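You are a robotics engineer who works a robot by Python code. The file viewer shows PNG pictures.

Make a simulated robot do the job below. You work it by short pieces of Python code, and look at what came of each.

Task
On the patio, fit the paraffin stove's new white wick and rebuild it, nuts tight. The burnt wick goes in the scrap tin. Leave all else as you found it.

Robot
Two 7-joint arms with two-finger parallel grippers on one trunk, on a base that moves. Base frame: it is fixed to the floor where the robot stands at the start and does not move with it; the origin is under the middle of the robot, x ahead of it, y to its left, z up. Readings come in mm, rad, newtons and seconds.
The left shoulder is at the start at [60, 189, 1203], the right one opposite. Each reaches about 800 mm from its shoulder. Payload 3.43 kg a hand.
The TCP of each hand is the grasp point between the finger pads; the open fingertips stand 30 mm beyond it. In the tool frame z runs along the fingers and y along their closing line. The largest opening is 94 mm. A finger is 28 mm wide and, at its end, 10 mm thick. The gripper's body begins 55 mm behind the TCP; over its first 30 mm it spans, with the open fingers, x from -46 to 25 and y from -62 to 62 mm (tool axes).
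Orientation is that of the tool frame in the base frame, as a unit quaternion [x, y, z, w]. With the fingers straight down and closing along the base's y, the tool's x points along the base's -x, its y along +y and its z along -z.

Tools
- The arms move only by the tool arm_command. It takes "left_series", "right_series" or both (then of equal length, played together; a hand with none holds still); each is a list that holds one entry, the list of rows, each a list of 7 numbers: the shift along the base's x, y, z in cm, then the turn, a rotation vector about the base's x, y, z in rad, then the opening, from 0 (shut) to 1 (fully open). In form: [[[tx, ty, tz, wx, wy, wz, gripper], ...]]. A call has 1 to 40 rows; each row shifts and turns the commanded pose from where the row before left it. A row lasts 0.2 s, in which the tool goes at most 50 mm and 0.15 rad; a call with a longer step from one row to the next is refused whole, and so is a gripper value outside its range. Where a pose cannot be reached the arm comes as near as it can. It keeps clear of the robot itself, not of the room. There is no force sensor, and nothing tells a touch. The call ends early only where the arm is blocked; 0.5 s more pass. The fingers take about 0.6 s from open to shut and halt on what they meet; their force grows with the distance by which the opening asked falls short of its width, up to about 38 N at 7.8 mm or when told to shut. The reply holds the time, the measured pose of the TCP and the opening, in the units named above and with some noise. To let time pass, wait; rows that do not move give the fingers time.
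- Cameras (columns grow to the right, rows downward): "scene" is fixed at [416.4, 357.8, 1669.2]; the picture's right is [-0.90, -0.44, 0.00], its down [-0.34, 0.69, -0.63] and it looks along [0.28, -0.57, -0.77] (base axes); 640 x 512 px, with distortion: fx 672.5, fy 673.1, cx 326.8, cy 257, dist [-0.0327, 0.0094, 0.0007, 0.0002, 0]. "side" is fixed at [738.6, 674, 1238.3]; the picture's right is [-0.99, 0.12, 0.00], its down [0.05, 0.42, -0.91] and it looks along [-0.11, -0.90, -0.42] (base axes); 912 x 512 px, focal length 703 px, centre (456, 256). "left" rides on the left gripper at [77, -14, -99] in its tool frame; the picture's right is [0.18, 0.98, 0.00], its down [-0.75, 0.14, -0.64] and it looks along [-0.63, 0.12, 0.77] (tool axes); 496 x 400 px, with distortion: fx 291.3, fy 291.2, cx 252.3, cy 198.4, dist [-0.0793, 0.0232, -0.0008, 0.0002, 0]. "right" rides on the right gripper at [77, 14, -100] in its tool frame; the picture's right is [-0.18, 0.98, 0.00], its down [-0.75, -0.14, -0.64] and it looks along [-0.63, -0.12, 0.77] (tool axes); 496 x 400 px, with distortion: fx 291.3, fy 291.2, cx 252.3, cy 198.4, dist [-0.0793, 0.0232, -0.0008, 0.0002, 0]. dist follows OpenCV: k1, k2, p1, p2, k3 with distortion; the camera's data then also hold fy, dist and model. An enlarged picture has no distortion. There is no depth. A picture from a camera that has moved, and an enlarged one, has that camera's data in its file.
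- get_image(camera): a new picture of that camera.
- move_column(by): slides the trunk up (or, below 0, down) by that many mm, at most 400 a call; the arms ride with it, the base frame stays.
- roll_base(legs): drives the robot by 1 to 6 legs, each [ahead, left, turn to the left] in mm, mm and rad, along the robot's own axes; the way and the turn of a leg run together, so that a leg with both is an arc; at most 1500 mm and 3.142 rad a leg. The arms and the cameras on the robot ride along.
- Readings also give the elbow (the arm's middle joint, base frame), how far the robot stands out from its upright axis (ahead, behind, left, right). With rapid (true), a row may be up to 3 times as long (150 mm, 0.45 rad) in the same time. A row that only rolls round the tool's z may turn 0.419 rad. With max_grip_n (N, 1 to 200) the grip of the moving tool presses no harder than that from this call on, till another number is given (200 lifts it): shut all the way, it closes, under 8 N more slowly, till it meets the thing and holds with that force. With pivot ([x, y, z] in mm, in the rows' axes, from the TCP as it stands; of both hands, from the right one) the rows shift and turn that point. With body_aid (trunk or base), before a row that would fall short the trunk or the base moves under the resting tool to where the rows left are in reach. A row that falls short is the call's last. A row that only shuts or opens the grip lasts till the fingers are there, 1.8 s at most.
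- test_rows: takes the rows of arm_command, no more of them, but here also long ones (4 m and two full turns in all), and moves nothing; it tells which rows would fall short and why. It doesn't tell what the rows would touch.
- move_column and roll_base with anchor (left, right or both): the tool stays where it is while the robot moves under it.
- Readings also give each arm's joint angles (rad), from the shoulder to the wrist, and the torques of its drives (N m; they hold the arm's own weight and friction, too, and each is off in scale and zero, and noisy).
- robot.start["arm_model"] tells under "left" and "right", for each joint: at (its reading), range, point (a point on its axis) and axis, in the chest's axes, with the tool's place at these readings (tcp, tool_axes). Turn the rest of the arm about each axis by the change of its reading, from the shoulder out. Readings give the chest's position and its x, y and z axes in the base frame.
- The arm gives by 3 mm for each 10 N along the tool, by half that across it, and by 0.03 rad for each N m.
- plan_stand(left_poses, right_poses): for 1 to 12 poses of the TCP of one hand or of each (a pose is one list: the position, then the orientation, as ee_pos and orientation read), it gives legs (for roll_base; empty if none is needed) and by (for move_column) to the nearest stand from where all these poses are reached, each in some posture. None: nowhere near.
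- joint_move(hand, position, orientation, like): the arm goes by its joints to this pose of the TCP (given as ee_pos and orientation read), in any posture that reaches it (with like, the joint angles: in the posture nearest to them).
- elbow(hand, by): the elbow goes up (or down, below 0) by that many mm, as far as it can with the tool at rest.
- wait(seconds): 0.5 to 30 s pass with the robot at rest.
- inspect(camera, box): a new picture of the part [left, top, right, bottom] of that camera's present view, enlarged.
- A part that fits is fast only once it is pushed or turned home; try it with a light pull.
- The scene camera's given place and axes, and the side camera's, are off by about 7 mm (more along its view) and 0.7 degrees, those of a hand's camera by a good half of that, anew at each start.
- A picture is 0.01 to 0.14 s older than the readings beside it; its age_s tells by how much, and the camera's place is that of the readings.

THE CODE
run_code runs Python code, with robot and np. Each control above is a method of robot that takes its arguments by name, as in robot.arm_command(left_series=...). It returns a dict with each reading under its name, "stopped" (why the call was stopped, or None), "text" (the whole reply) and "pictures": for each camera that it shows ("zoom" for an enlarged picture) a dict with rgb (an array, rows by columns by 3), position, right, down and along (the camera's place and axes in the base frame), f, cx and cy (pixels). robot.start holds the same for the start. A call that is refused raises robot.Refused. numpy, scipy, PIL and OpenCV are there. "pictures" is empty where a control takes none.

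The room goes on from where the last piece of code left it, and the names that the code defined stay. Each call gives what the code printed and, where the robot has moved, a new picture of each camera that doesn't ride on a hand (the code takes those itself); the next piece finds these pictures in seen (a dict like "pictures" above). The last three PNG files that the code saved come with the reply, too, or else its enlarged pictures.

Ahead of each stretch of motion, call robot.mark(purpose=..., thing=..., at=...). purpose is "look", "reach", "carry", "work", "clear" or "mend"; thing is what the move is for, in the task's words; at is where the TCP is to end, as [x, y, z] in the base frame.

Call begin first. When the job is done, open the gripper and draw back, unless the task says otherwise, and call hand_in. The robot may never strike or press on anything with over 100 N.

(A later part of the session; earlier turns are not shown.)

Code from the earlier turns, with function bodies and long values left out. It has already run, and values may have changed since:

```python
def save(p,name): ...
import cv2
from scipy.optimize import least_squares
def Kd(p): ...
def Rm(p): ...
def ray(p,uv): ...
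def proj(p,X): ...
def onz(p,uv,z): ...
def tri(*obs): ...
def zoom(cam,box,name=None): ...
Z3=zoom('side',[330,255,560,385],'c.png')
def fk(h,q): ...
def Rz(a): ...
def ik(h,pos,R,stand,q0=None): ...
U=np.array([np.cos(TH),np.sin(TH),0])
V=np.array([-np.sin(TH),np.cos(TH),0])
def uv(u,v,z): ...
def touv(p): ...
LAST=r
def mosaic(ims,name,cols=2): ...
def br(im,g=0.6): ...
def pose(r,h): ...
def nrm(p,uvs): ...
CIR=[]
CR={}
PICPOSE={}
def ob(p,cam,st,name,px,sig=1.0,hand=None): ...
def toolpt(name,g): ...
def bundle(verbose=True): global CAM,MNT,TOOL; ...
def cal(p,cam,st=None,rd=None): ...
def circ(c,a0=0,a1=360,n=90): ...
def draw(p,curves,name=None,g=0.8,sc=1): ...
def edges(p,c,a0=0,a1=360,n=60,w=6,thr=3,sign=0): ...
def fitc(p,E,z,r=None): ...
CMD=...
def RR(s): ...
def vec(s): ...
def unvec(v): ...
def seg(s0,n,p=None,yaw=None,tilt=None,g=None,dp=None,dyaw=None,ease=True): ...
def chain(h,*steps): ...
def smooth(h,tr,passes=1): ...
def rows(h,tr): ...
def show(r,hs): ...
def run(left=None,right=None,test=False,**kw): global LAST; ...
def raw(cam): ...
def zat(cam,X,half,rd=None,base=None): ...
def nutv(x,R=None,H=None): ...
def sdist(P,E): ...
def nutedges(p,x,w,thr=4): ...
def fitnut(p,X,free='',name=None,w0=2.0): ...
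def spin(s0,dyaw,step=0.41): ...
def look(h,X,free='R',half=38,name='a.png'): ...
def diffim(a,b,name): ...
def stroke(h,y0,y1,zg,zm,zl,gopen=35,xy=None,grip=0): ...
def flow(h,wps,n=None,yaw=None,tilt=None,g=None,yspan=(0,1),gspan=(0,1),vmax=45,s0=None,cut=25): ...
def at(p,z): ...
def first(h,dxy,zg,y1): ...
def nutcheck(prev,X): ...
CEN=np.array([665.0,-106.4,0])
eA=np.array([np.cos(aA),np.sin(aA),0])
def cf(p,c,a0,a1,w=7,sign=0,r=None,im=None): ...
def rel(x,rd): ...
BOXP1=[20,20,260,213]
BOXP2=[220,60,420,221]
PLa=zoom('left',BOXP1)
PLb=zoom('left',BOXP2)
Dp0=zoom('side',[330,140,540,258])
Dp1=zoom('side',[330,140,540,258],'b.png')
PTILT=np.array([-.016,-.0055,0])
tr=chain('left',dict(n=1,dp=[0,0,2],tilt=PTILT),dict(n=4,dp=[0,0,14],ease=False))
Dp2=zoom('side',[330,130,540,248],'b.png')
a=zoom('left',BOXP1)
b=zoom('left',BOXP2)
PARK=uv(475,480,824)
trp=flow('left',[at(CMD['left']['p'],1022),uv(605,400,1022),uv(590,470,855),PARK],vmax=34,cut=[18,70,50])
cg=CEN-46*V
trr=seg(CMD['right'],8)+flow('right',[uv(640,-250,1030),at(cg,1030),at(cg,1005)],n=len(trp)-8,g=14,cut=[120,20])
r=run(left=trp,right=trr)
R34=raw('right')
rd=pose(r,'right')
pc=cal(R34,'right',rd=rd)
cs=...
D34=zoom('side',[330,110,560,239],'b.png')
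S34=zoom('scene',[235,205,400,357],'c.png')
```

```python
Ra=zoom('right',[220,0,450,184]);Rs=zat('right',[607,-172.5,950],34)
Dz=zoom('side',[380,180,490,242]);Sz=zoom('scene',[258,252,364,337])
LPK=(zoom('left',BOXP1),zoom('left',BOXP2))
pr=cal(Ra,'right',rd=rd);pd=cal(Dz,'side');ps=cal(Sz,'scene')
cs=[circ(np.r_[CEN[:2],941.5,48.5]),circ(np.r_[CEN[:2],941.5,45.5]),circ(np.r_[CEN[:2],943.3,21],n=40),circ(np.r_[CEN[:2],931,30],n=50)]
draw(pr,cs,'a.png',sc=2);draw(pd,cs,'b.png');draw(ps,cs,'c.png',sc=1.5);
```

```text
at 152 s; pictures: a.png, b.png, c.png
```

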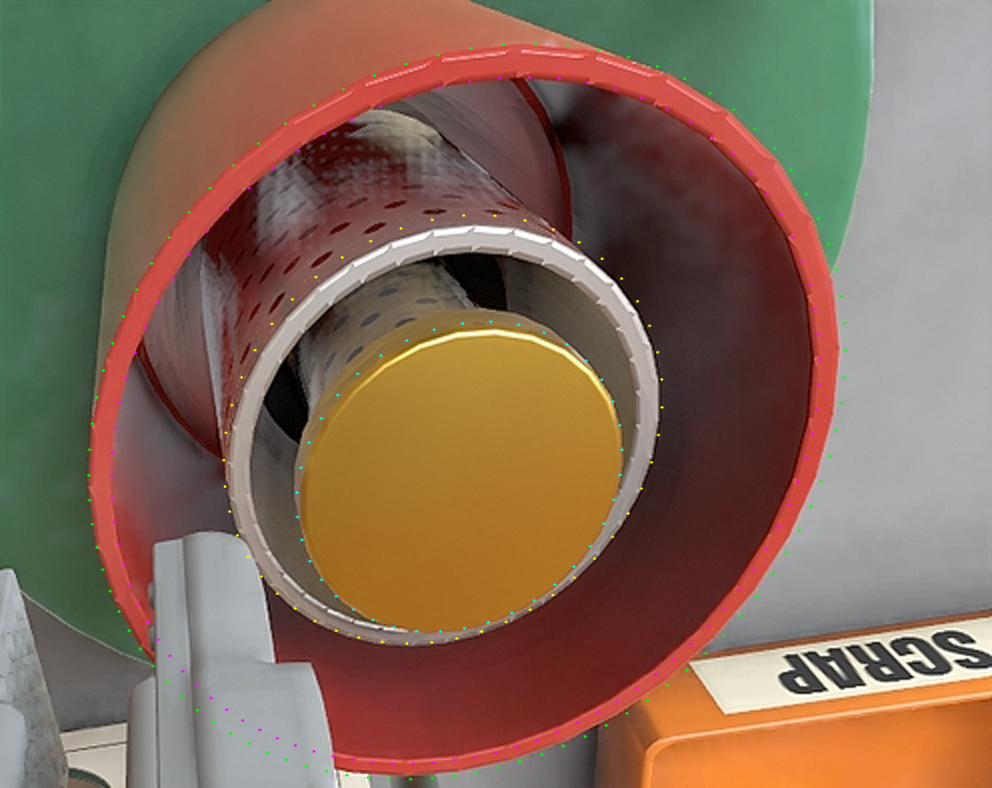

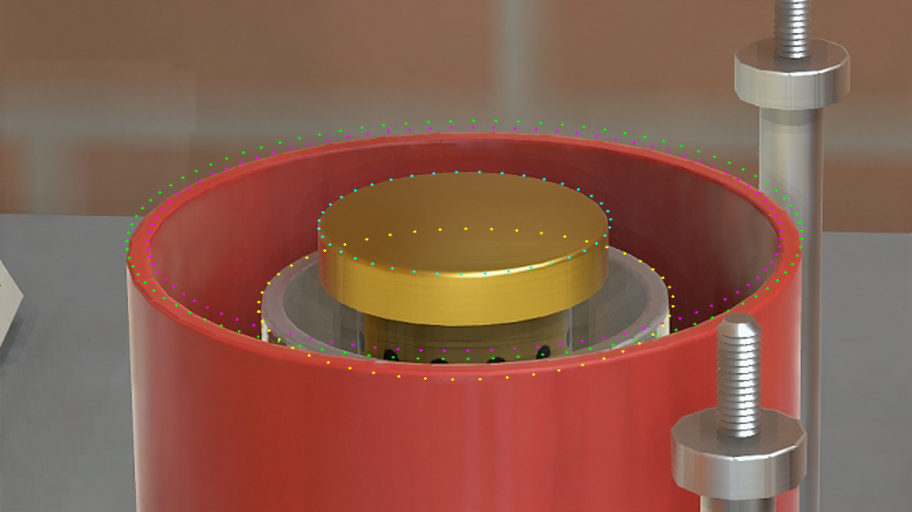

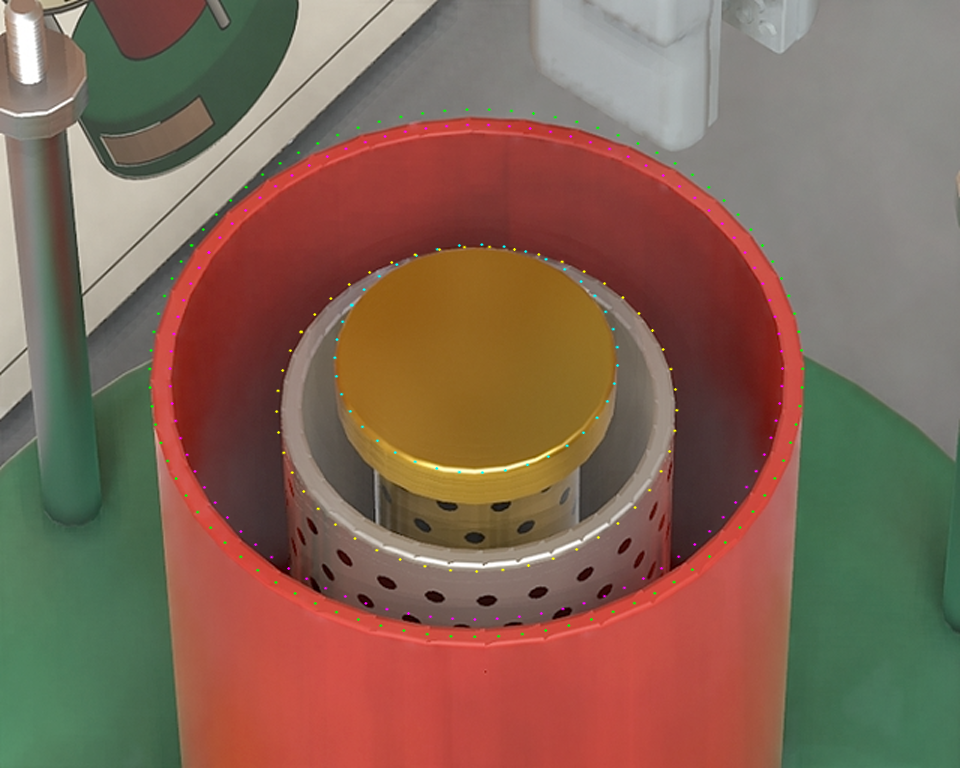

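```python
def addc(p,pc,cam,st,name,a0,a1,sign=0,w=5,sig=.25):
    E=edges(pc,CR[name],a0,a1,w=w,sign=sign,n=40);x,res,n=fitc(pc,E,CR[name][2],CR[name][3])
    E=edges(pc,x,a0,a1,w=3,sign=sign,n=30)
    CIR.append(dict(cam=cam,st=st,name=name,n=nrm(p,E),w=1/sig/np.sqrt(len(E)/4)))
    if cam in('left','right'): PICPOSE[(st,cam)]=(np.array(p['position']),Rm(p))
    return E
CR['casO']=np.r_[CEN[:2],939.5,48.4];CR['casI']=np.r_[CEN[:2],939.5,45.6];CR['slO']=np.r_[CEN[:2],931,29.5];CR['capO']=np.r_[CEN[:2],943,21]
ims=[]
for p,pc,cam,l in [(Ra,pr,'right',[('casO',-40,130),('casI',90,250),('slO',-130,100),('capO',-110,60)]),(Dz,pd,'side',[('casO',-175,-5),('casI',15,80),('casI',130,165),('capO',-175,-15)]),(Sz,ps,'scene',[('casO',-145,15),('casI',40,190),('capO',-140,20),('slO',-10,30),('slO',-150,-115)])]:
    im=br(p['rgb'])
    for n,a0,a1 in l:
        for e in addc(p,pc,cam,'34',n,a0,a1): cv2.circle(im,(int(round(e[0])),int(round(e[1]))),1,(0,255,0),-1)
    ims.append(im)
mosaic(ims,'a.png')
for p,cam,st,h,l in [(D34,'side','34','right',[('fs:-1:1:14',(399,5)),('fs:1:1:14',(450,5))]),(S34,'scene','34','right',[('b:4',(361,104.5)),('b:3',(391.5,76.5))])]:
    for n,px in l: ob(p,cam,st,n,px,1.5,h)
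import io,contextlib
def qb(keys):
    f=io.StringIO()
    with contextlib.redirect_stdout(f): bundle()
    for l in f.getvalue().split('\n'):
        if any(k in l for k in keys): print(l)
qb(["'c'","'m'","'r'","'34'","'30'",'big','circ',"'cap'","'nut","g ["])
T=TOOL[('34','right')]
for n in CR: print(n,rel(CR[n],T))
```

```text
Traceback (most recent call last):
  File "code45", line 23, in <module>
    qb(["'c'","'m'","'r'","'34'","'30'",'big','circ',"'cap'","'nut","g ["])
    ~~^^^^^^^^^^^^^^^^^^^^^^^^^^^^^^^^^^^^^^^^^^^^^^^^^^^^^^^^^^^^^^^^^^^^^
  File "code45", line 20, in qb
    with contextlib.redirect_stdout(f): bundle()
                                        ~~~~~~^^
  File "code15", line 43, in bundle
    keys=sorted({(o['st'],o['hand'] or o['cam']) for o in OBS+CIR if o.get('hand') or o['cam'] in('left','right')})
                          ~^^^^^^^^
KeyError: 'hand'
at 152 s; pictures: a.png
```

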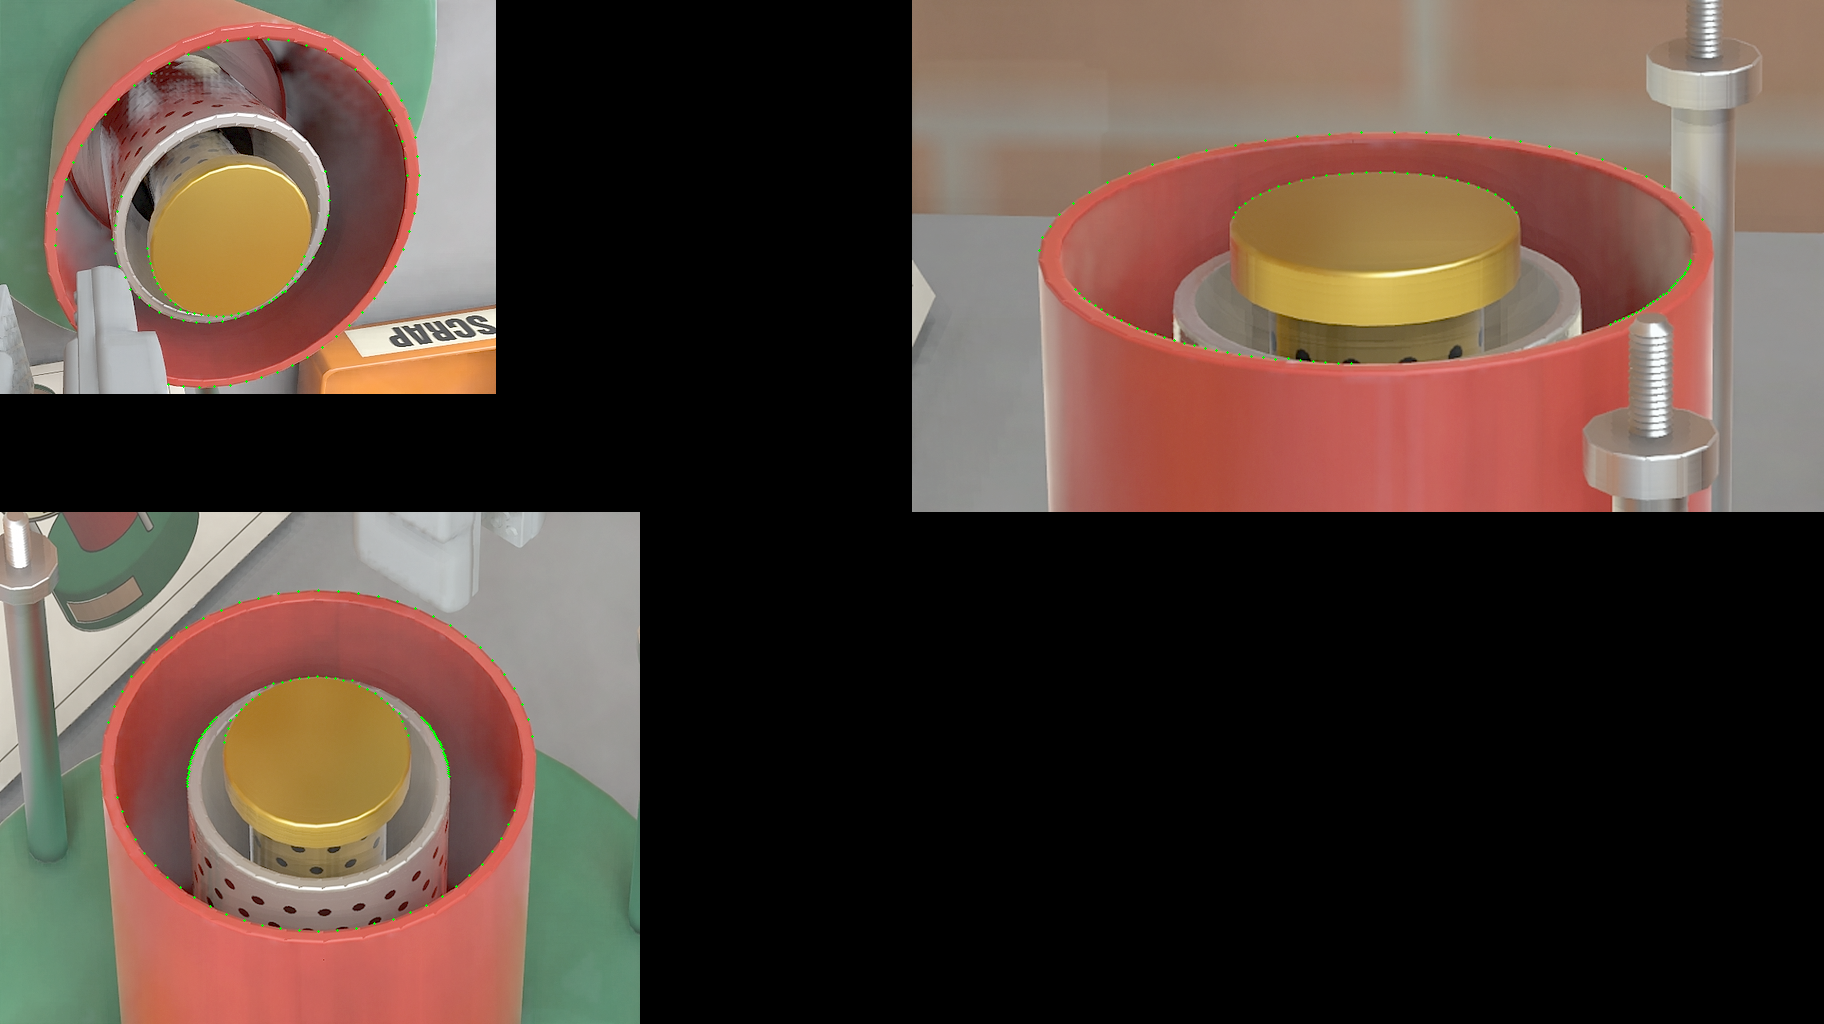

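```python
for o in CIR: o['hand']=None
def addc(p,pc,cam,st,name,a0,a1,sign=0,w=5,sig=.25):
    E=edges(pc,CR[name],a0,a1,w=w,sign=sign,n=40);x,res,n=fitc(pc,E,CR[name][2],CR[name][3])
    E=edges(pc,x,a0,a1,w=3,sign=sign,n=30)
    CIR.append(dict(cam=cam,st=st,name=name,hand=None,n=nrm(p,E),w=1/sig/np.sqrt(len(E)/4)))
    if cam in('left','right'): PICPOSE[(st,cam)]=(np.array(p['position']),Rm(p))
    return E
qb(["'c'","'m'","'r'","'34'","'30'",'big','circ',"'cap'","'nut","g [","wick"])
T=TOOL[('34','right')]
for n in CR: print(n,rel(CR[n],T))
print(T[0],CMD['right'])
```

```text
code15:85: RuntimeWarning: invalid value encountered in sqrt
  cov=np.linalg.pinv(s.jac.T@s.jac);sd=np.sqrt(np.diag(cov))
('c', 'scene') [-3.36  8.72  1.83 -1.6  -6.33 12.13] sd [1.41 1.3  1.88 1.91 1.67 1.36]
('c', 'side') [-1.98  0.89 -1.53 -4.38  0.61 -3.85] sd [1.   1.63 1.43 1.51 1.19 1.47]
('c', 'left') [-1.66 -2.16  3.95  3.2   7.15 -4.08] sd [0.35 0.19 0.65 2.44 1.76 1.62]
('c', 'right') [-7.92  2.75 11.95 -0.18 -0.81 -0.77] sd [0.32 0.18 0.64 2.2  1.84 1.58]
('m', 'left') [ 0.18  0.23 -1.24 -0.23  0.08  0.9 ] sd [0.52 0.48 0.57 1.41 1.37 1.37]
('m', 'right') [-1.13  0.26  0.97 -1.12 -2.07 -0.97] sd [0.6  0.64 0.61 1.47 1.4  1.43]
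g [ 24.42  39.4   21.62 -64.17   7.5   16.14 -48.62  13.89   0.76  -0.18] sd [0.24 0.16 0.1  0.6  0.08 0.29 0.56 0.11 0.18 0.5 ]
('t', '30', 'left') [-0.29 -0.04 -0.82  0.98 -0.49  0.59] sd [0.37 0.5  0.46 1.88 1.89 1.88]
('t', '34', 'right') [-0.3  -0.06  0.1   0.27  1.03 -0.91] sd [0.37 0.42 0.44 1.43 1.44 1.53]
('p', 'nutA') [636.9  -23.62 961.33] sd [0.34 0.36 0.75]
('p', 'nutB') [ 751.36 -123.26  962.19] sd [0.57 1.02 0.9 ]
('p', 'nutC') [ 607.9  -172.56  962.04] sd [0.44 0.91 0.88]
('p', 'cap') [ 665.32 -107.09  943.53] sd [0.49 0.8  0.86]
('p', 'wick') [ 493.98 -405.77  799.52] sd [0.76 0.88 1.16]
('r', 'casO') [ 665.19 -106.76  939.8    48.53] sd [0.4  0.46 0.67 0.17]
('r', 'casI') [ 665.19 -106.57  939.89   45.57] sd [0.36 0.44 0.67 0.18]
('r', 'slO') [ 665.21 -106.73  931.85   29.4 ] sd [0.41 0.46 0.83 0.16]
('r', 'capO') [ 665.46 -106.48  943.54   20.77] sd [0.39 0.45 0.66 0.17]
big side 30 tip:1:-1:80.5 [ 0.55 -2.01]
circ right 34 casO 29 0.0 0.08
circ right 34 casI 30 0.02 0.12
circ right 34 slO 30 -0.04 0.15
circ right 34 capO 30 0.08 0.35
circ side 34 casO 30 -0.01 0.13
circ side 34 casI 30 0.02 0.15
circ side 34 casI 30 -0.05 0.06
circ side 34 capO 30 -0.04 0.12
circ scene 34 casO 30 0.0 0.07
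circ scene 34 casI 30 0.01 0.1
circ scene 34 capO 30 -0.03 0.23
circ scene 34 slO 30 0.02 0.04
circ scene 34 slO 30 0.01 0.03
casO [-0.82 45.82 64.09]
casI [-0.78 46.   64.01]
slO [-0.86 45.85 72.04]
capO [-1.02 46.14 60.35]
[ 655.6  -151.56 1003.9 ] {'p': array([ 656.22, -151.55, 1005.  ]), 'yaw': np.float64(-0.195), 'tilt': array([0., 0., 0.]), 'g': np.float64(14.0)}
at 152 s; pictures: none, as the robot has not moved
```

```python
robot.mark(purpose='reach',thing='red casing',at=list(at(cg,951)))
tr=chain('right',dict(n=2,dp=.8*U+[0,0,-26],g=8.4,ease=False),dict(n=5,dp=[0,0,-28]))
r=run(right=tr)
BOXC=[200,60,440,254]
a0=zoom('right',BOXC);Dc0=zoom('side',[330,160,560,390]);Sc0=zoom('scene',[235,235,400,425])
save(Sc0,'b.png');save(a0,'a.png')
```

```text
state 35
right t 154.1 pos [ 656.1 -151.4  950.7] err [-0.91  0.31 -0.3 ] rot err(mrad) [ 2.  4. -1.] yaw -0.195 w 8.0 
   q [-0.29, 0.379, 0.679, 1.723, 0.01, 0.367, 0.281] tq [0.19, -11.61, -7.87, -1.66, 0.11, -0.34, -0.03] chest z 1200.7
at 154 s; pictures: scene, side, b.png, a.png
```

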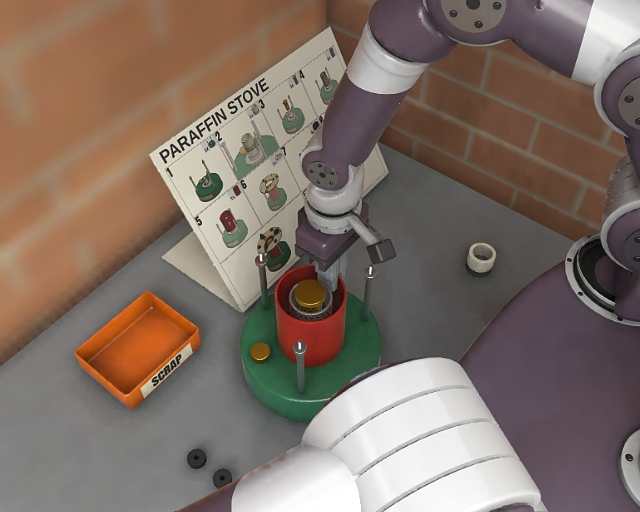

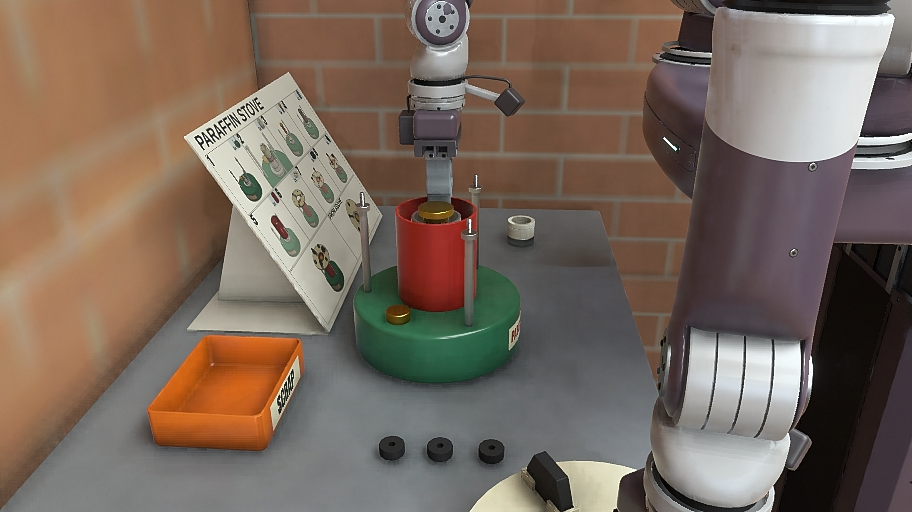

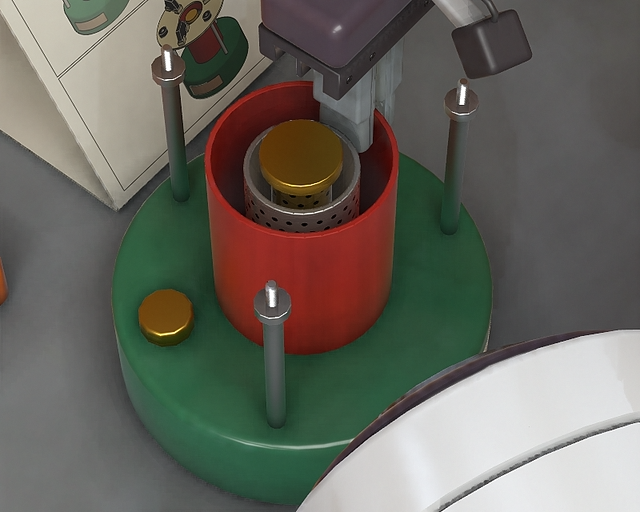

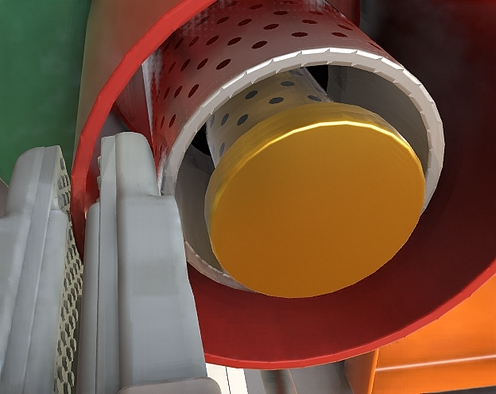

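```python
r=run(right=chain('right',dict(n=1,g=0)))
CAS_CMD=dict(CMD['right']);CAS_RD=r;CASa=zoom('right',BOXC)
robot.mark(purpose='carry',thing='red casing',at=list(uv(715,-291,883)))
r=run(right=chain('right',dict(n=5,dp=[0,0,12],ease=False)))
a=zoom('right',BOXC);mosaic([CASa['rgb'],a['rgb']],'a.png')
d=zoom('side',[330,160,560,390],'b.png');diffim(Dc0,d,'c.png')
```

```text
state 36
right t 154.7 pos [ 656.  -151.2  951. ] err [-1.01  0.51  0.  ] rot err(mrad) [ 1.  6. -1.] yaw -0.195 w 4.7 
   q [-0.29, 0.379, 0.677, 1.723, 0.007, 0.368, 0.284] tq [0.27, -10.84, -8.12, -2.04, 0.17, -0.21, -0.08] chest z 1200.7
state 37
right t 156.2 pos [ 655.5 -152.2  961.4] err [-1.51 -0.49 -1.6 ] rot err(mrad) [ 0.  0. -3.] yaw -0.195 w 4.7 
   q [-0.29, 0.346, 0.667, 1.742, 0.003, 0.386, 0.288] tq [0.41, -11.69, -8.34, -2.06, 0.21, -0.34, -0.1] chest z 1200.7
at 156 s; pictures: scene, side, a.png, b.png, c.png
```

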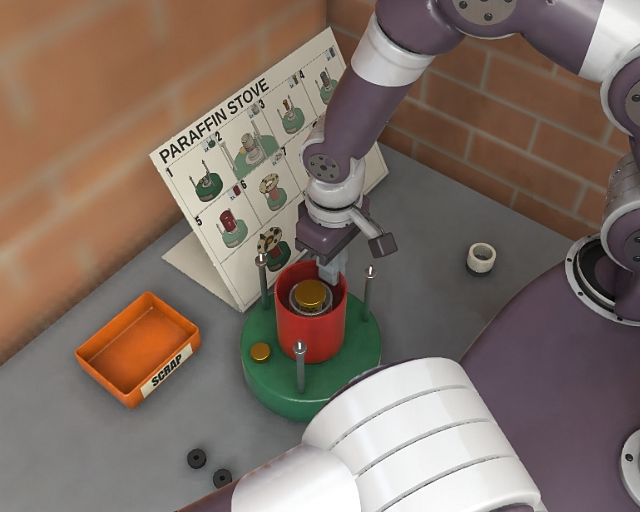

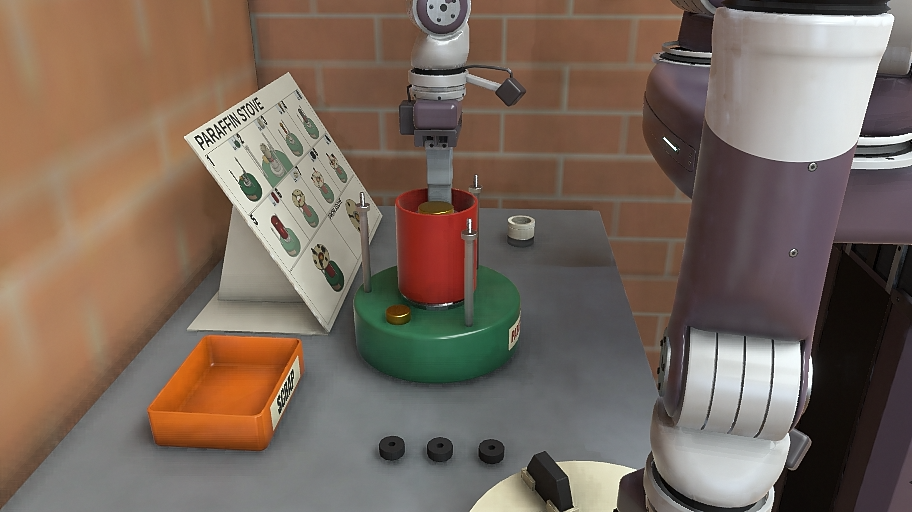

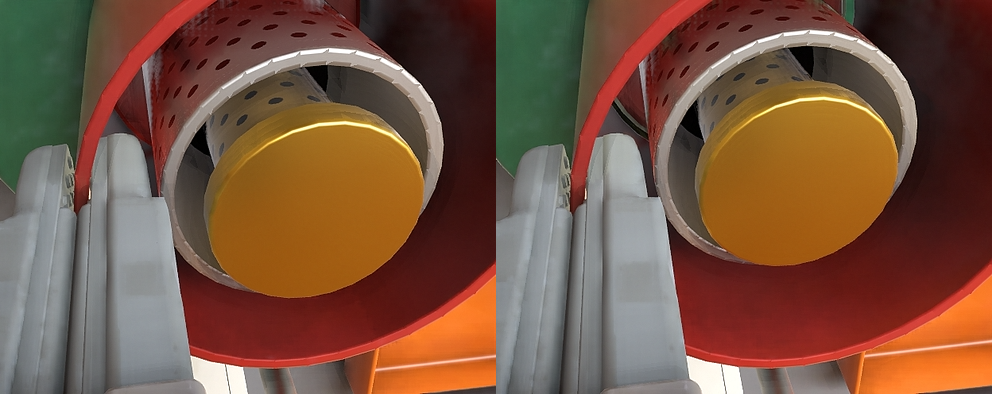

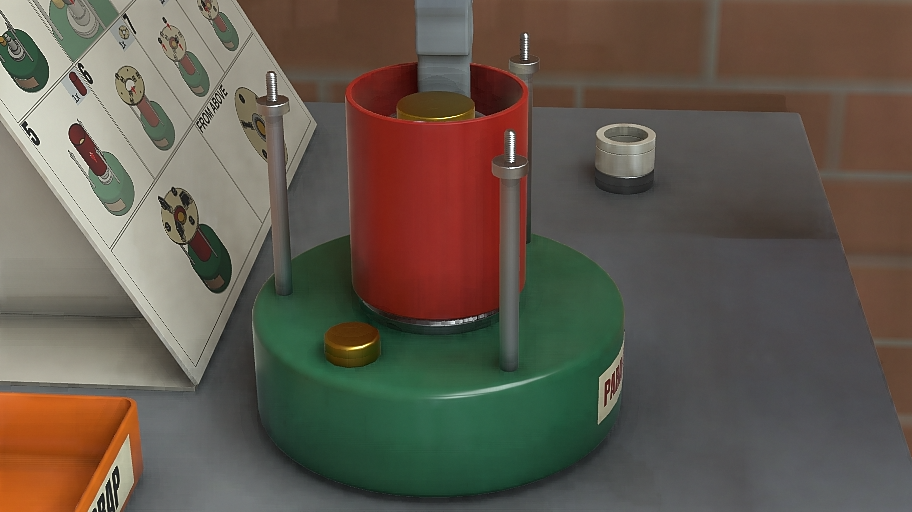

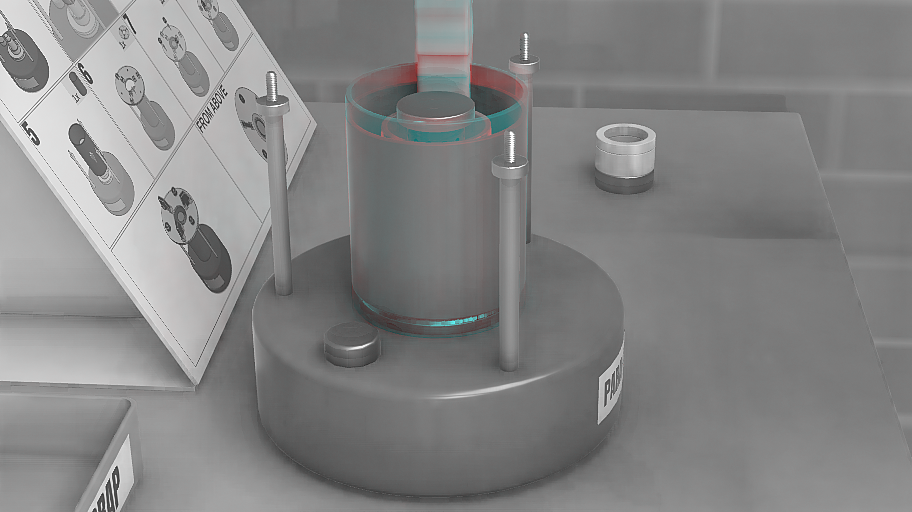

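```python
CEN=np.array([665.2,-106.7,0])
def zfit(pc,c,a0,a1,w=6,sign=0):
    E=edges(pc,c,a0,a1,w=w,sign=sign,thr=1.5);zs=[]
    for e in E:
        f=lambda z:np.linalg.norm(onz(pc,e,z[0])[:2]-c[:2])-c[3]
        zs.append(least_squares(f,[c[2]]).x[0])
    return np.median(zs),np.percentile(zs,[25,75]),len(zs)
print(zfit(cal(Z3,'side'),np.r_[CEN[:2],827,48.5],50,110),zfit(cal(Sc0,'scene'),np.r_[CEN[:2],827,48.5],60,160))
zb=zfit(cal(Z3,'side'),np.r_[CEN[:2],827,48.5],50,110)[0]
CASP=uv(715,-291,0);zpl=951-(zb-759.4)+.6
print(zpl)
p0=CMD['right']['p']
tr=flow('right',[at(p0,1110),at(CASP,1110),at(CASP,zpl)],cut=[28,70],vmax=42)
print(len(tr));run(right=tr,test=True)
print([np.r_[touv(t['p'])].round(0).tolist() for t in tr])
```

```text
(np.float64(828.1233687150273), array([828.  , 828.15]), 60) (np.float64(828.8280602180557), array([828.65, 828.89]), 56)
882.8766312849727
18
every row is in reach
[[674.0, -24.0, 972.0], [674.0, -24.0, 997.0], [674.0, -24.0, 1037.0], [674.0, -24.0, 1077.0], [676.0, -41.0, 1109.0], [683.0, -80.0, 1110.0], [689.0, -119.0, 1110.0], [695.0, -159.0, 1110.0], [701.0, -198.0, 1110.0], [707.0, -237.0, 1109.0], [712.0, -273.0, 1093.0], [715.0, -290.0, 1058.0], [715.0, -291.0, 1018.0], [715.0, -291.0, 978.0], [715.0, -291.0, 938.0], [715.0, -291.0, 907.0], [715.0, -291.0, 889.0], [715.0, -291.0, 883.0]]
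at 156 s; pictures: scene, side
```

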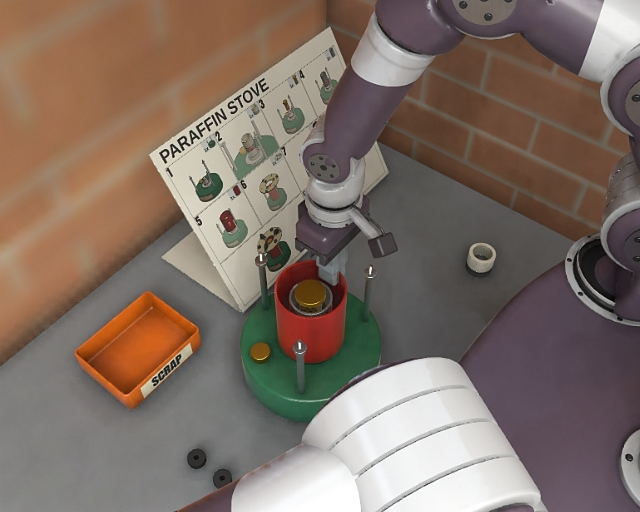

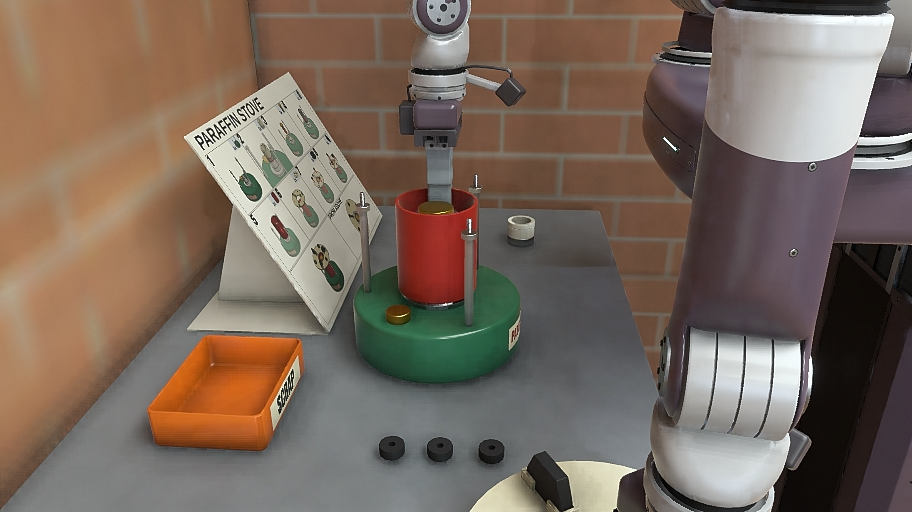

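```python
tr=flow('right',[at(p0,1110),at(CASP,1110),at(CASP,zpl+8)],cut=[28,70],vmax=42);tr+=seg(tr[-1],2,p=at(CASP,zpl),ease=False)
r=run(right=tr)
a=zoom('right',BOXC);mosaic([CASa['rgb'],a['rgb']],'a.png')
Dn=zoom('side',[375,185,500,325],'b.png');Sn=zoom('scene',[255,265,375,361],'c.png')
print(r['left_ee_pos'],r['left_gripper_width'])
```

```text
state 38
right t 160.6 pos [ 645.4 -422.2  882.6] err [-0.93 -0.11 -0.28] rot err(mrad) [ 2. -0. -3.] yaw -0.195 w 4.7 
   q [0.431, 0.73, 0.602, 1.407, 0.005, 0.403, -0.435] tq [0.27, -14.68, -8.45, -1.87, 0.09, -0.3, -0.04] chest z 1199.9
[557.5, 379.9, 824.2] 73.9
at 161 s; pictures: scene, side, a.png, b.png, c.png
```

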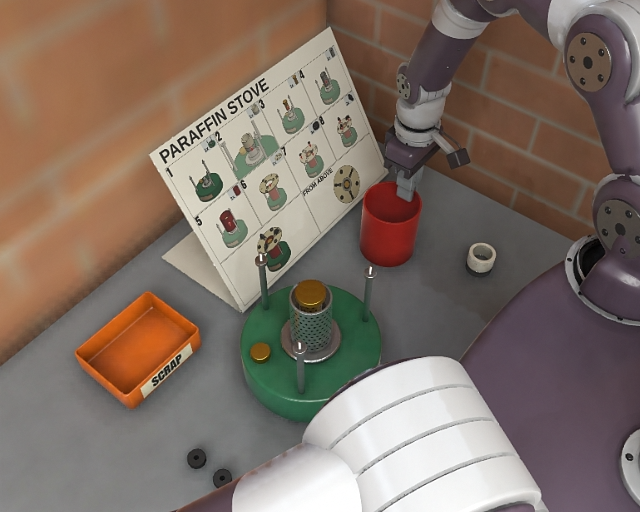

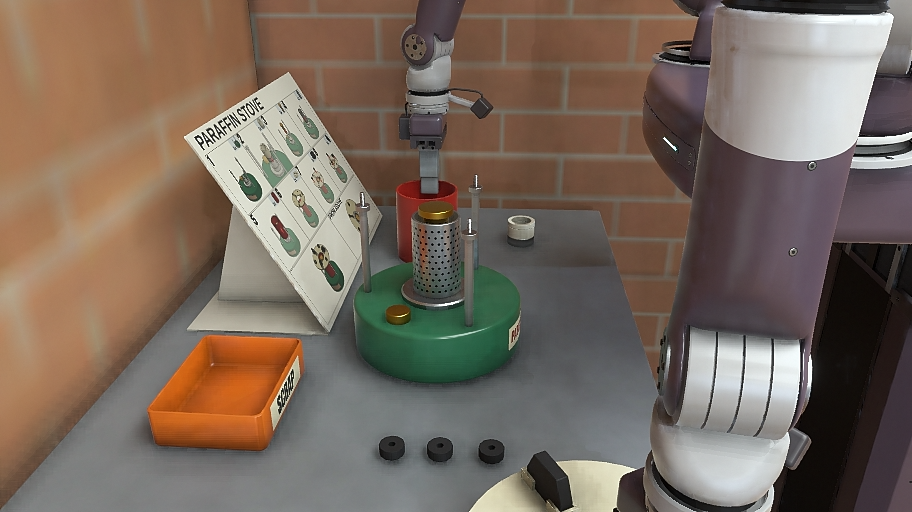

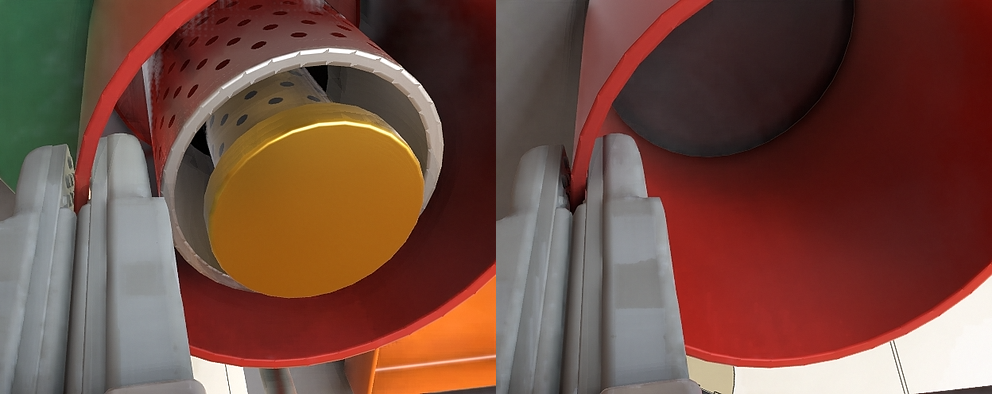

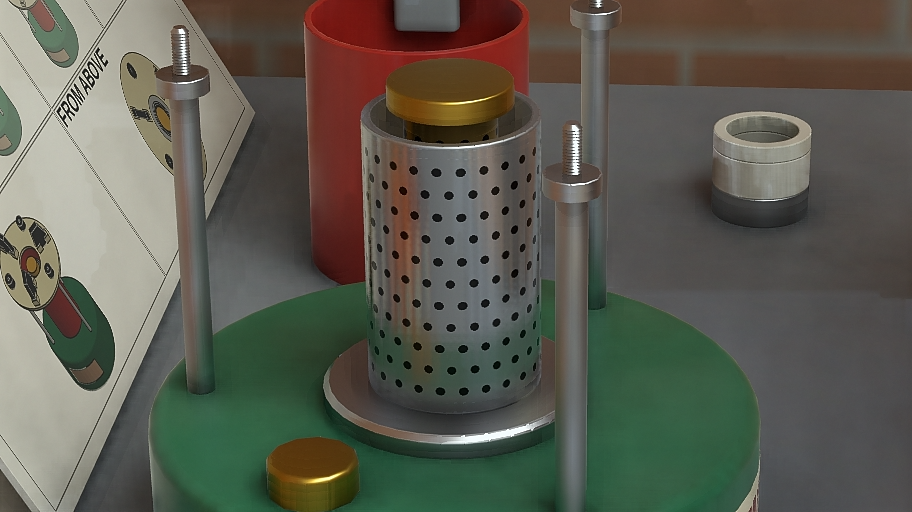

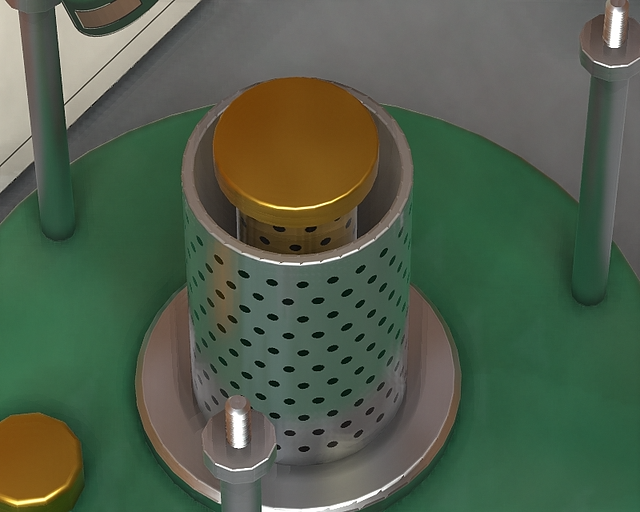

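```python
robot.mark(purpose='clear',thing='red casing',at=list(at(CASP,930)))
r=run(right=chain('right',dict(n=1,g=14)))
a2=zoom('right',BOXC);CAST=(dict(CMD['right']),r,a2)
pd=cal(Dn,'side')
print('sleeve bottom',zfit(pd,np.r_[CEN[:2],836,29.4],50,130))
robot.mark(purpose='reach',thing='perforated sleeve',at=list(at(CEN,938)))
tr=flow('right',[at(CASP,1020),at(CEN,1020),at(CEN,988)],g=76,gspan=(.35,.8),cut=[60,25])
print(len(tr));r=run(right=tr)
rd=pose(r,'right');Ra=zat('right',at(CEN,935),75);pr=cal(Ra,'right',rd=rd);im=br(Ra['rgb'])
for n,a0,a1 in [('slO',-130,130),('capO',-100,80)]:
    x,res,k,E=cf(pr,CR[n],a0,a1,im=im);print(n,x,res,'rel',rel(x,rd))
mosaic([a['rgb'],a2['rgb'],im,raw('right')['rgb']],'a.png')
```

```text
state 39
right t 161.1 pos [ 646.3 -421.7  880.6] err [-0.03  0.39 -2.28] rot err(mrad) [ 2.  2. -3.] yaw -0.195 w 14.5 
   q [0.431, 0.731, 0.602, 1.405, 0.003, 0.403, -0.433] tq [0.45, -13.98, -8.47, -1.97, 0.18, -0.27, -0.1] chest z 1199.9
sleeve bottom (np.float64(836.5902779613102), array([836.56, 836.67]), 60)
13
state 40
right t 164.0 pos [ 666.3 -105.5  987.1] err [ 1.1  1.2 -0.9] rot err(mrad) [0. 4. 3.] yaw -0.195 w 76.4 
   q [-0.412, 0.335, 0.607, 1.714, 0.005, 0.487, 0.403] tq [0.87, -11.57, -8.15, -2.11, 0.16, -0.33, -0.08] chest z 1200.2
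slO [ 666.04 -106.09  931.85   29.32] 0.05 rel [-0.08 -0.6  55.25]
capO [ 666.   -105.69  943.54   20.75] 0.1 rel [ 0.09 -0.23 43.56]
at 164 s; pictures: scene, side, a.png
```

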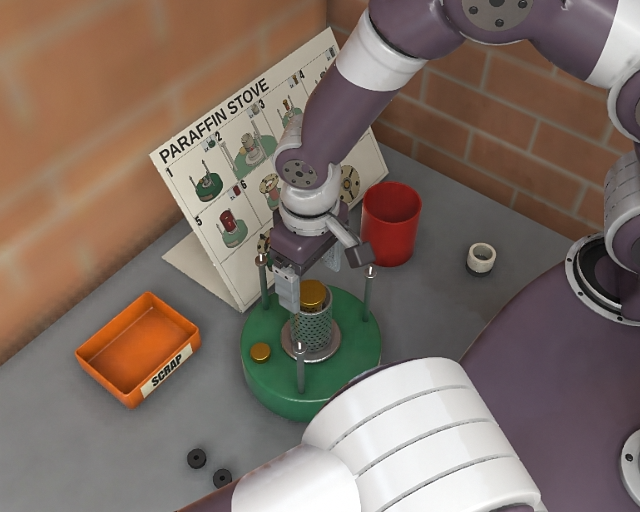

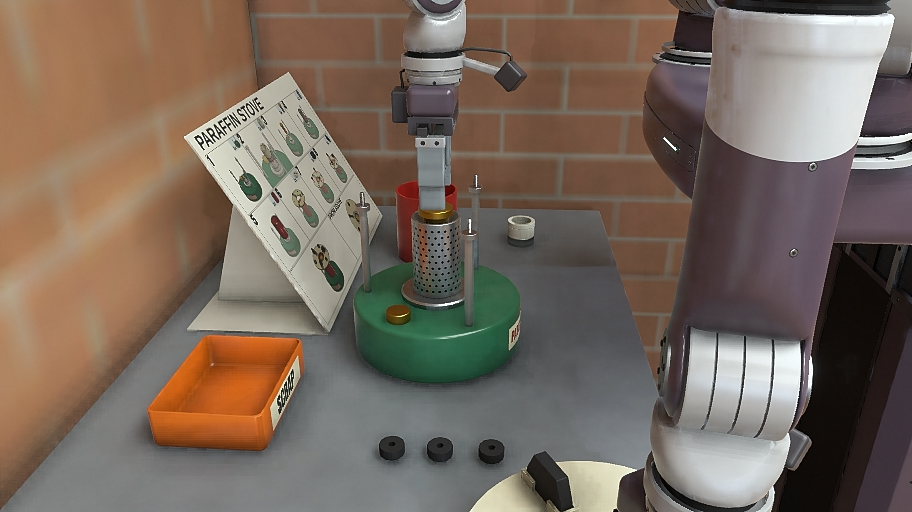

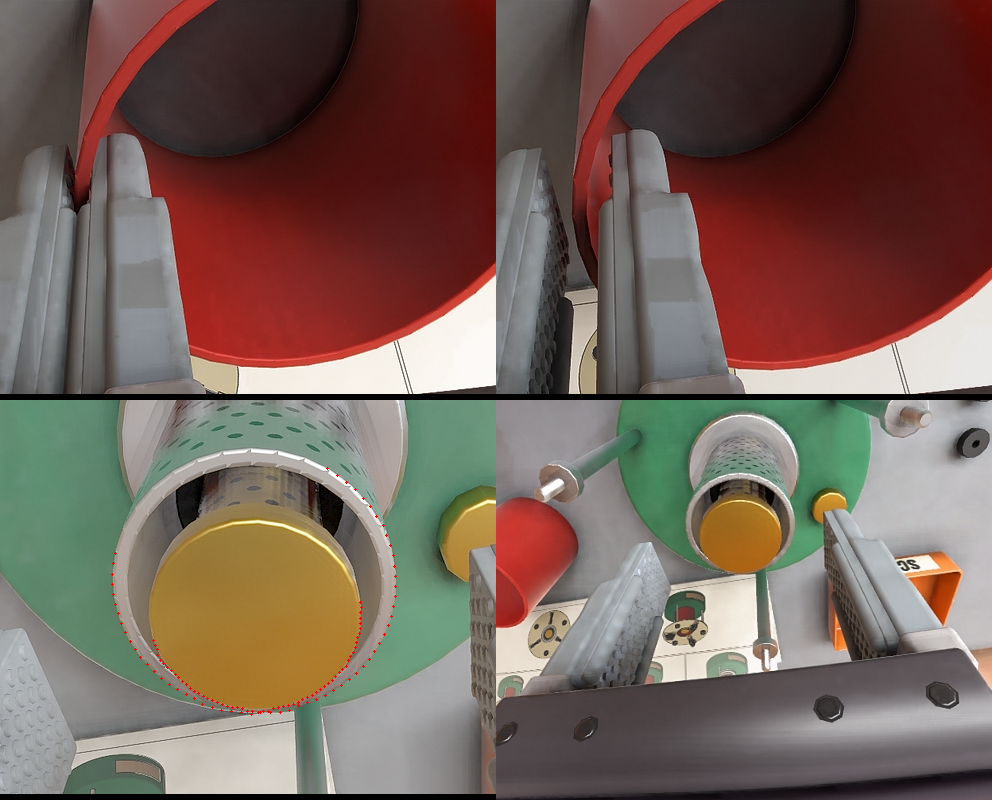

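```python
tr=chain('right',dict(n=4,dp=-.6*V+[0,0,-49.2],g=68),dict(n=1,g=51))
r=run(right=tr)
BOXS=[130,110,370,304]
SL_CMD=dict(CMD['right']);SL_RD=r;SLa=zoom('right',BOXS);Dc0=zoom('side',[330,160,560,390])
SLP=uv(625,-170,0)
robot.mark(purpose='carry',thing='perforated sleeve',at=list(at(SLP,862)))
r=run(right=chain('right',dict(n=5,dp=[0,0,14],ease=False)))
a=zoom('right',BOXS);mosaic([SLa['rgb'],a['rgb']],'a.png')
d=zoom('side',[330,160,560,390],'b.png');diffim(Dc0,d,'c.png')
```

```text
state 41
right t 165.7 pos [ 666.1 -107.4  937.2] err [ 1.01 -0.11 -1.6 ] rot err(mrad) [0. 4. 3.] yaw -0.195 w 58.4 
   q [-0.41, 0.452, 0.66, 1.658, 0.007, 0.374, 0.4] tq [0.27, -12.0, -8.15, -1.93, 0.05, -0.36, 0.0] chest z 1200.2
state 42
right t 167.2 pos [ 665.2 -106.9  952.6] err [ 0.11  0.39 -0.2 ] rot err(mrad) [0. 4. 3.] yaw -0.195 w 58.0 
   q [-0.41, 0.417, 0.646, 1.676, 0.005, 0.405, 0.401] tq [0.27, -11.44, -8.44, -2.28, 0.02, -0.25, -0.02] chest z 1200.2
at 167 s; pictures: scene, side, a.png, b.png, c.png
```

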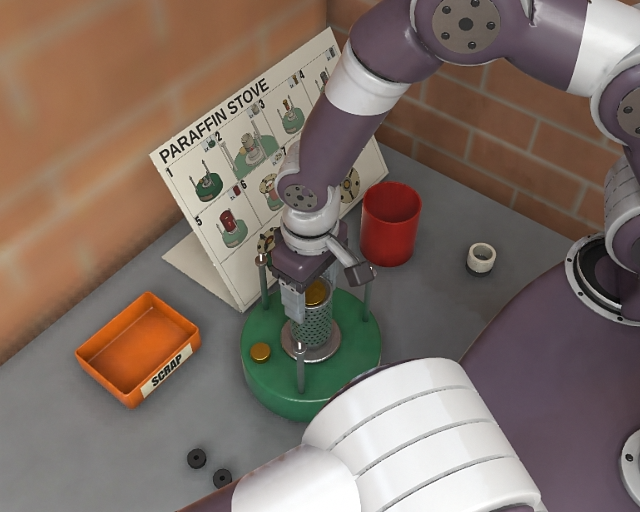

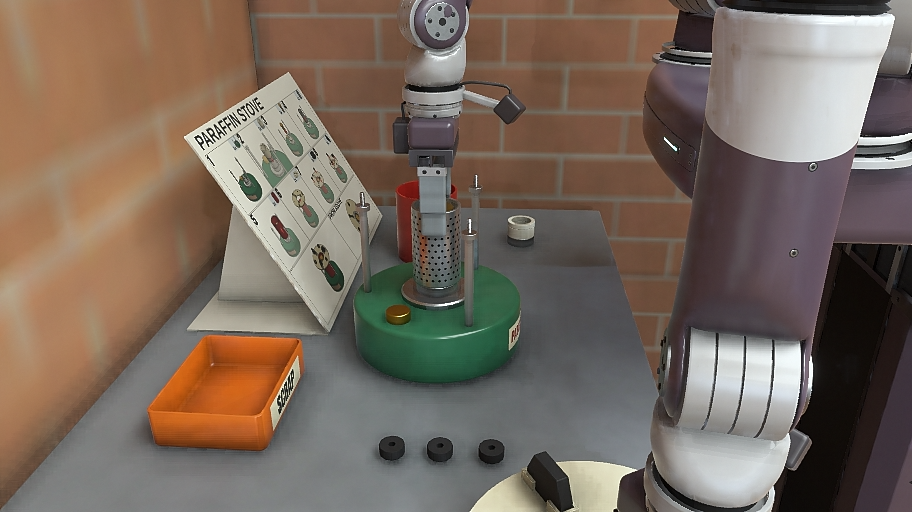

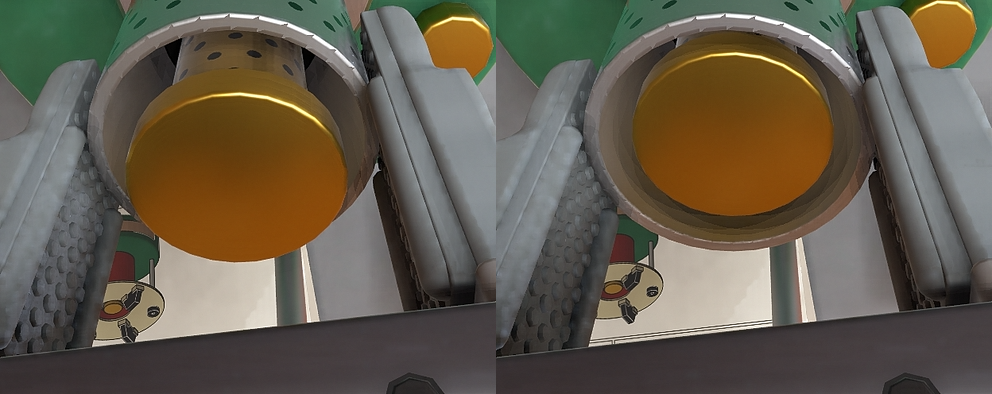

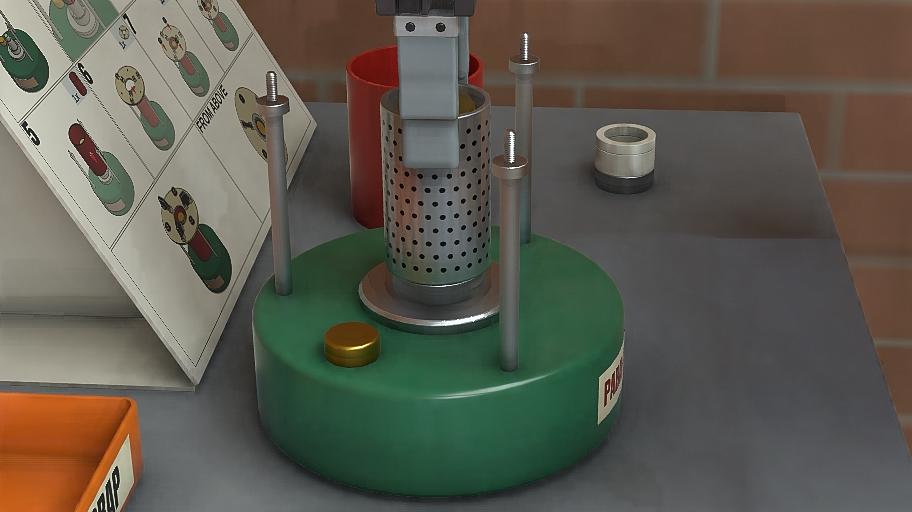

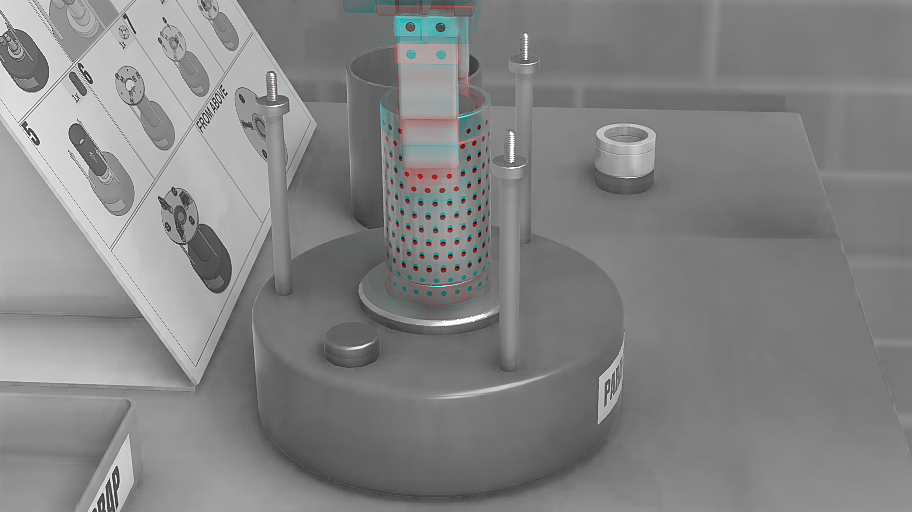

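```python
p0=CMD['right']['p']
tr=flow('right',[at(p0,1088),at(SLP,1088),at(SLP,870)],cut=[22,45],vmax=40);tr+=seg(tr[-1],2,p=at(SLP,862),ease=False)
print([np.r_[touv(t['p'])].round(0).tolist() for t in tr])
r=run(right=tr)
a=zoom('right',BOXS)
robot.mark(purpose='clear',thing='perforated sleeve',at=list(at(SLP,910)))
r=run(right=chain('right',dict(n=1,g=72)))
a2=zoom('right',BOXS);SLT=(dict(CMD['right']),r,a2);mosaic([SLa['rgb'],a['rgb'],a2['rgb']],'a.png',3)
Dn=zoom('side',[375,185,500,325],'b.png');Sn=zoom('scene',[255,270,375,366],'c.png')
```

```text
[[673.0, 22.0, 962.0], [673.0, 22.0, 986.0], [673.0, 22.0, 1026.0], [673.0, 22.0, 1066.0], [667.0, -3.0, 1088.0], [657.0, -42.0, 1088.0], [648.0, -81.0, 1088.0], [638.0, -119.0, 1088.0], [629.0, -156.0, 1080.0], [625.0, -170.0, 1044.0], [625.0, -170.0, 1004.0], [625.0, -170.0, 965.0], [625.0, -170.0, 925.0], [625.0, -170.0, 894.0], [625.0, -170.0, 876.0], [625.0, -170.0, 870.0], [625.0, -170.0, 866.0], [625.0, -170.0, 862.0]]
state 43
right t 171.3 pos [ 580.7 -285.   861.1] err [-0.38  1.14 -0.9 ] rot err(mrad) [1. 6. 3.] yaw -0.195 w 58.0 
   q [0.171, 0.456, 0.906, 1.717, 0.0, 0.068, -0.175] tq [0.11, -10.47, -7.01, -0.64, 0.09, -0.36, -0.05] chest z 1191.5
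state 44
right t 171.8 pos [ 580.5 -285.   861.4] err [-0.58  1.14 -0.6 ] rot err(mrad) [ 3.  6. -5.] yaw -0.195 w 72.1 
   q [0.171, 0.454, 0.906, 1.717, -0.009, 0.07, -0.157] tq [0.41, -10.47, -6.81, -0.36, 0.1, -0.3, -0.09] chest z 1191.5
at 172 s; pictures: scene, side, a.png, b.png, c.png
```

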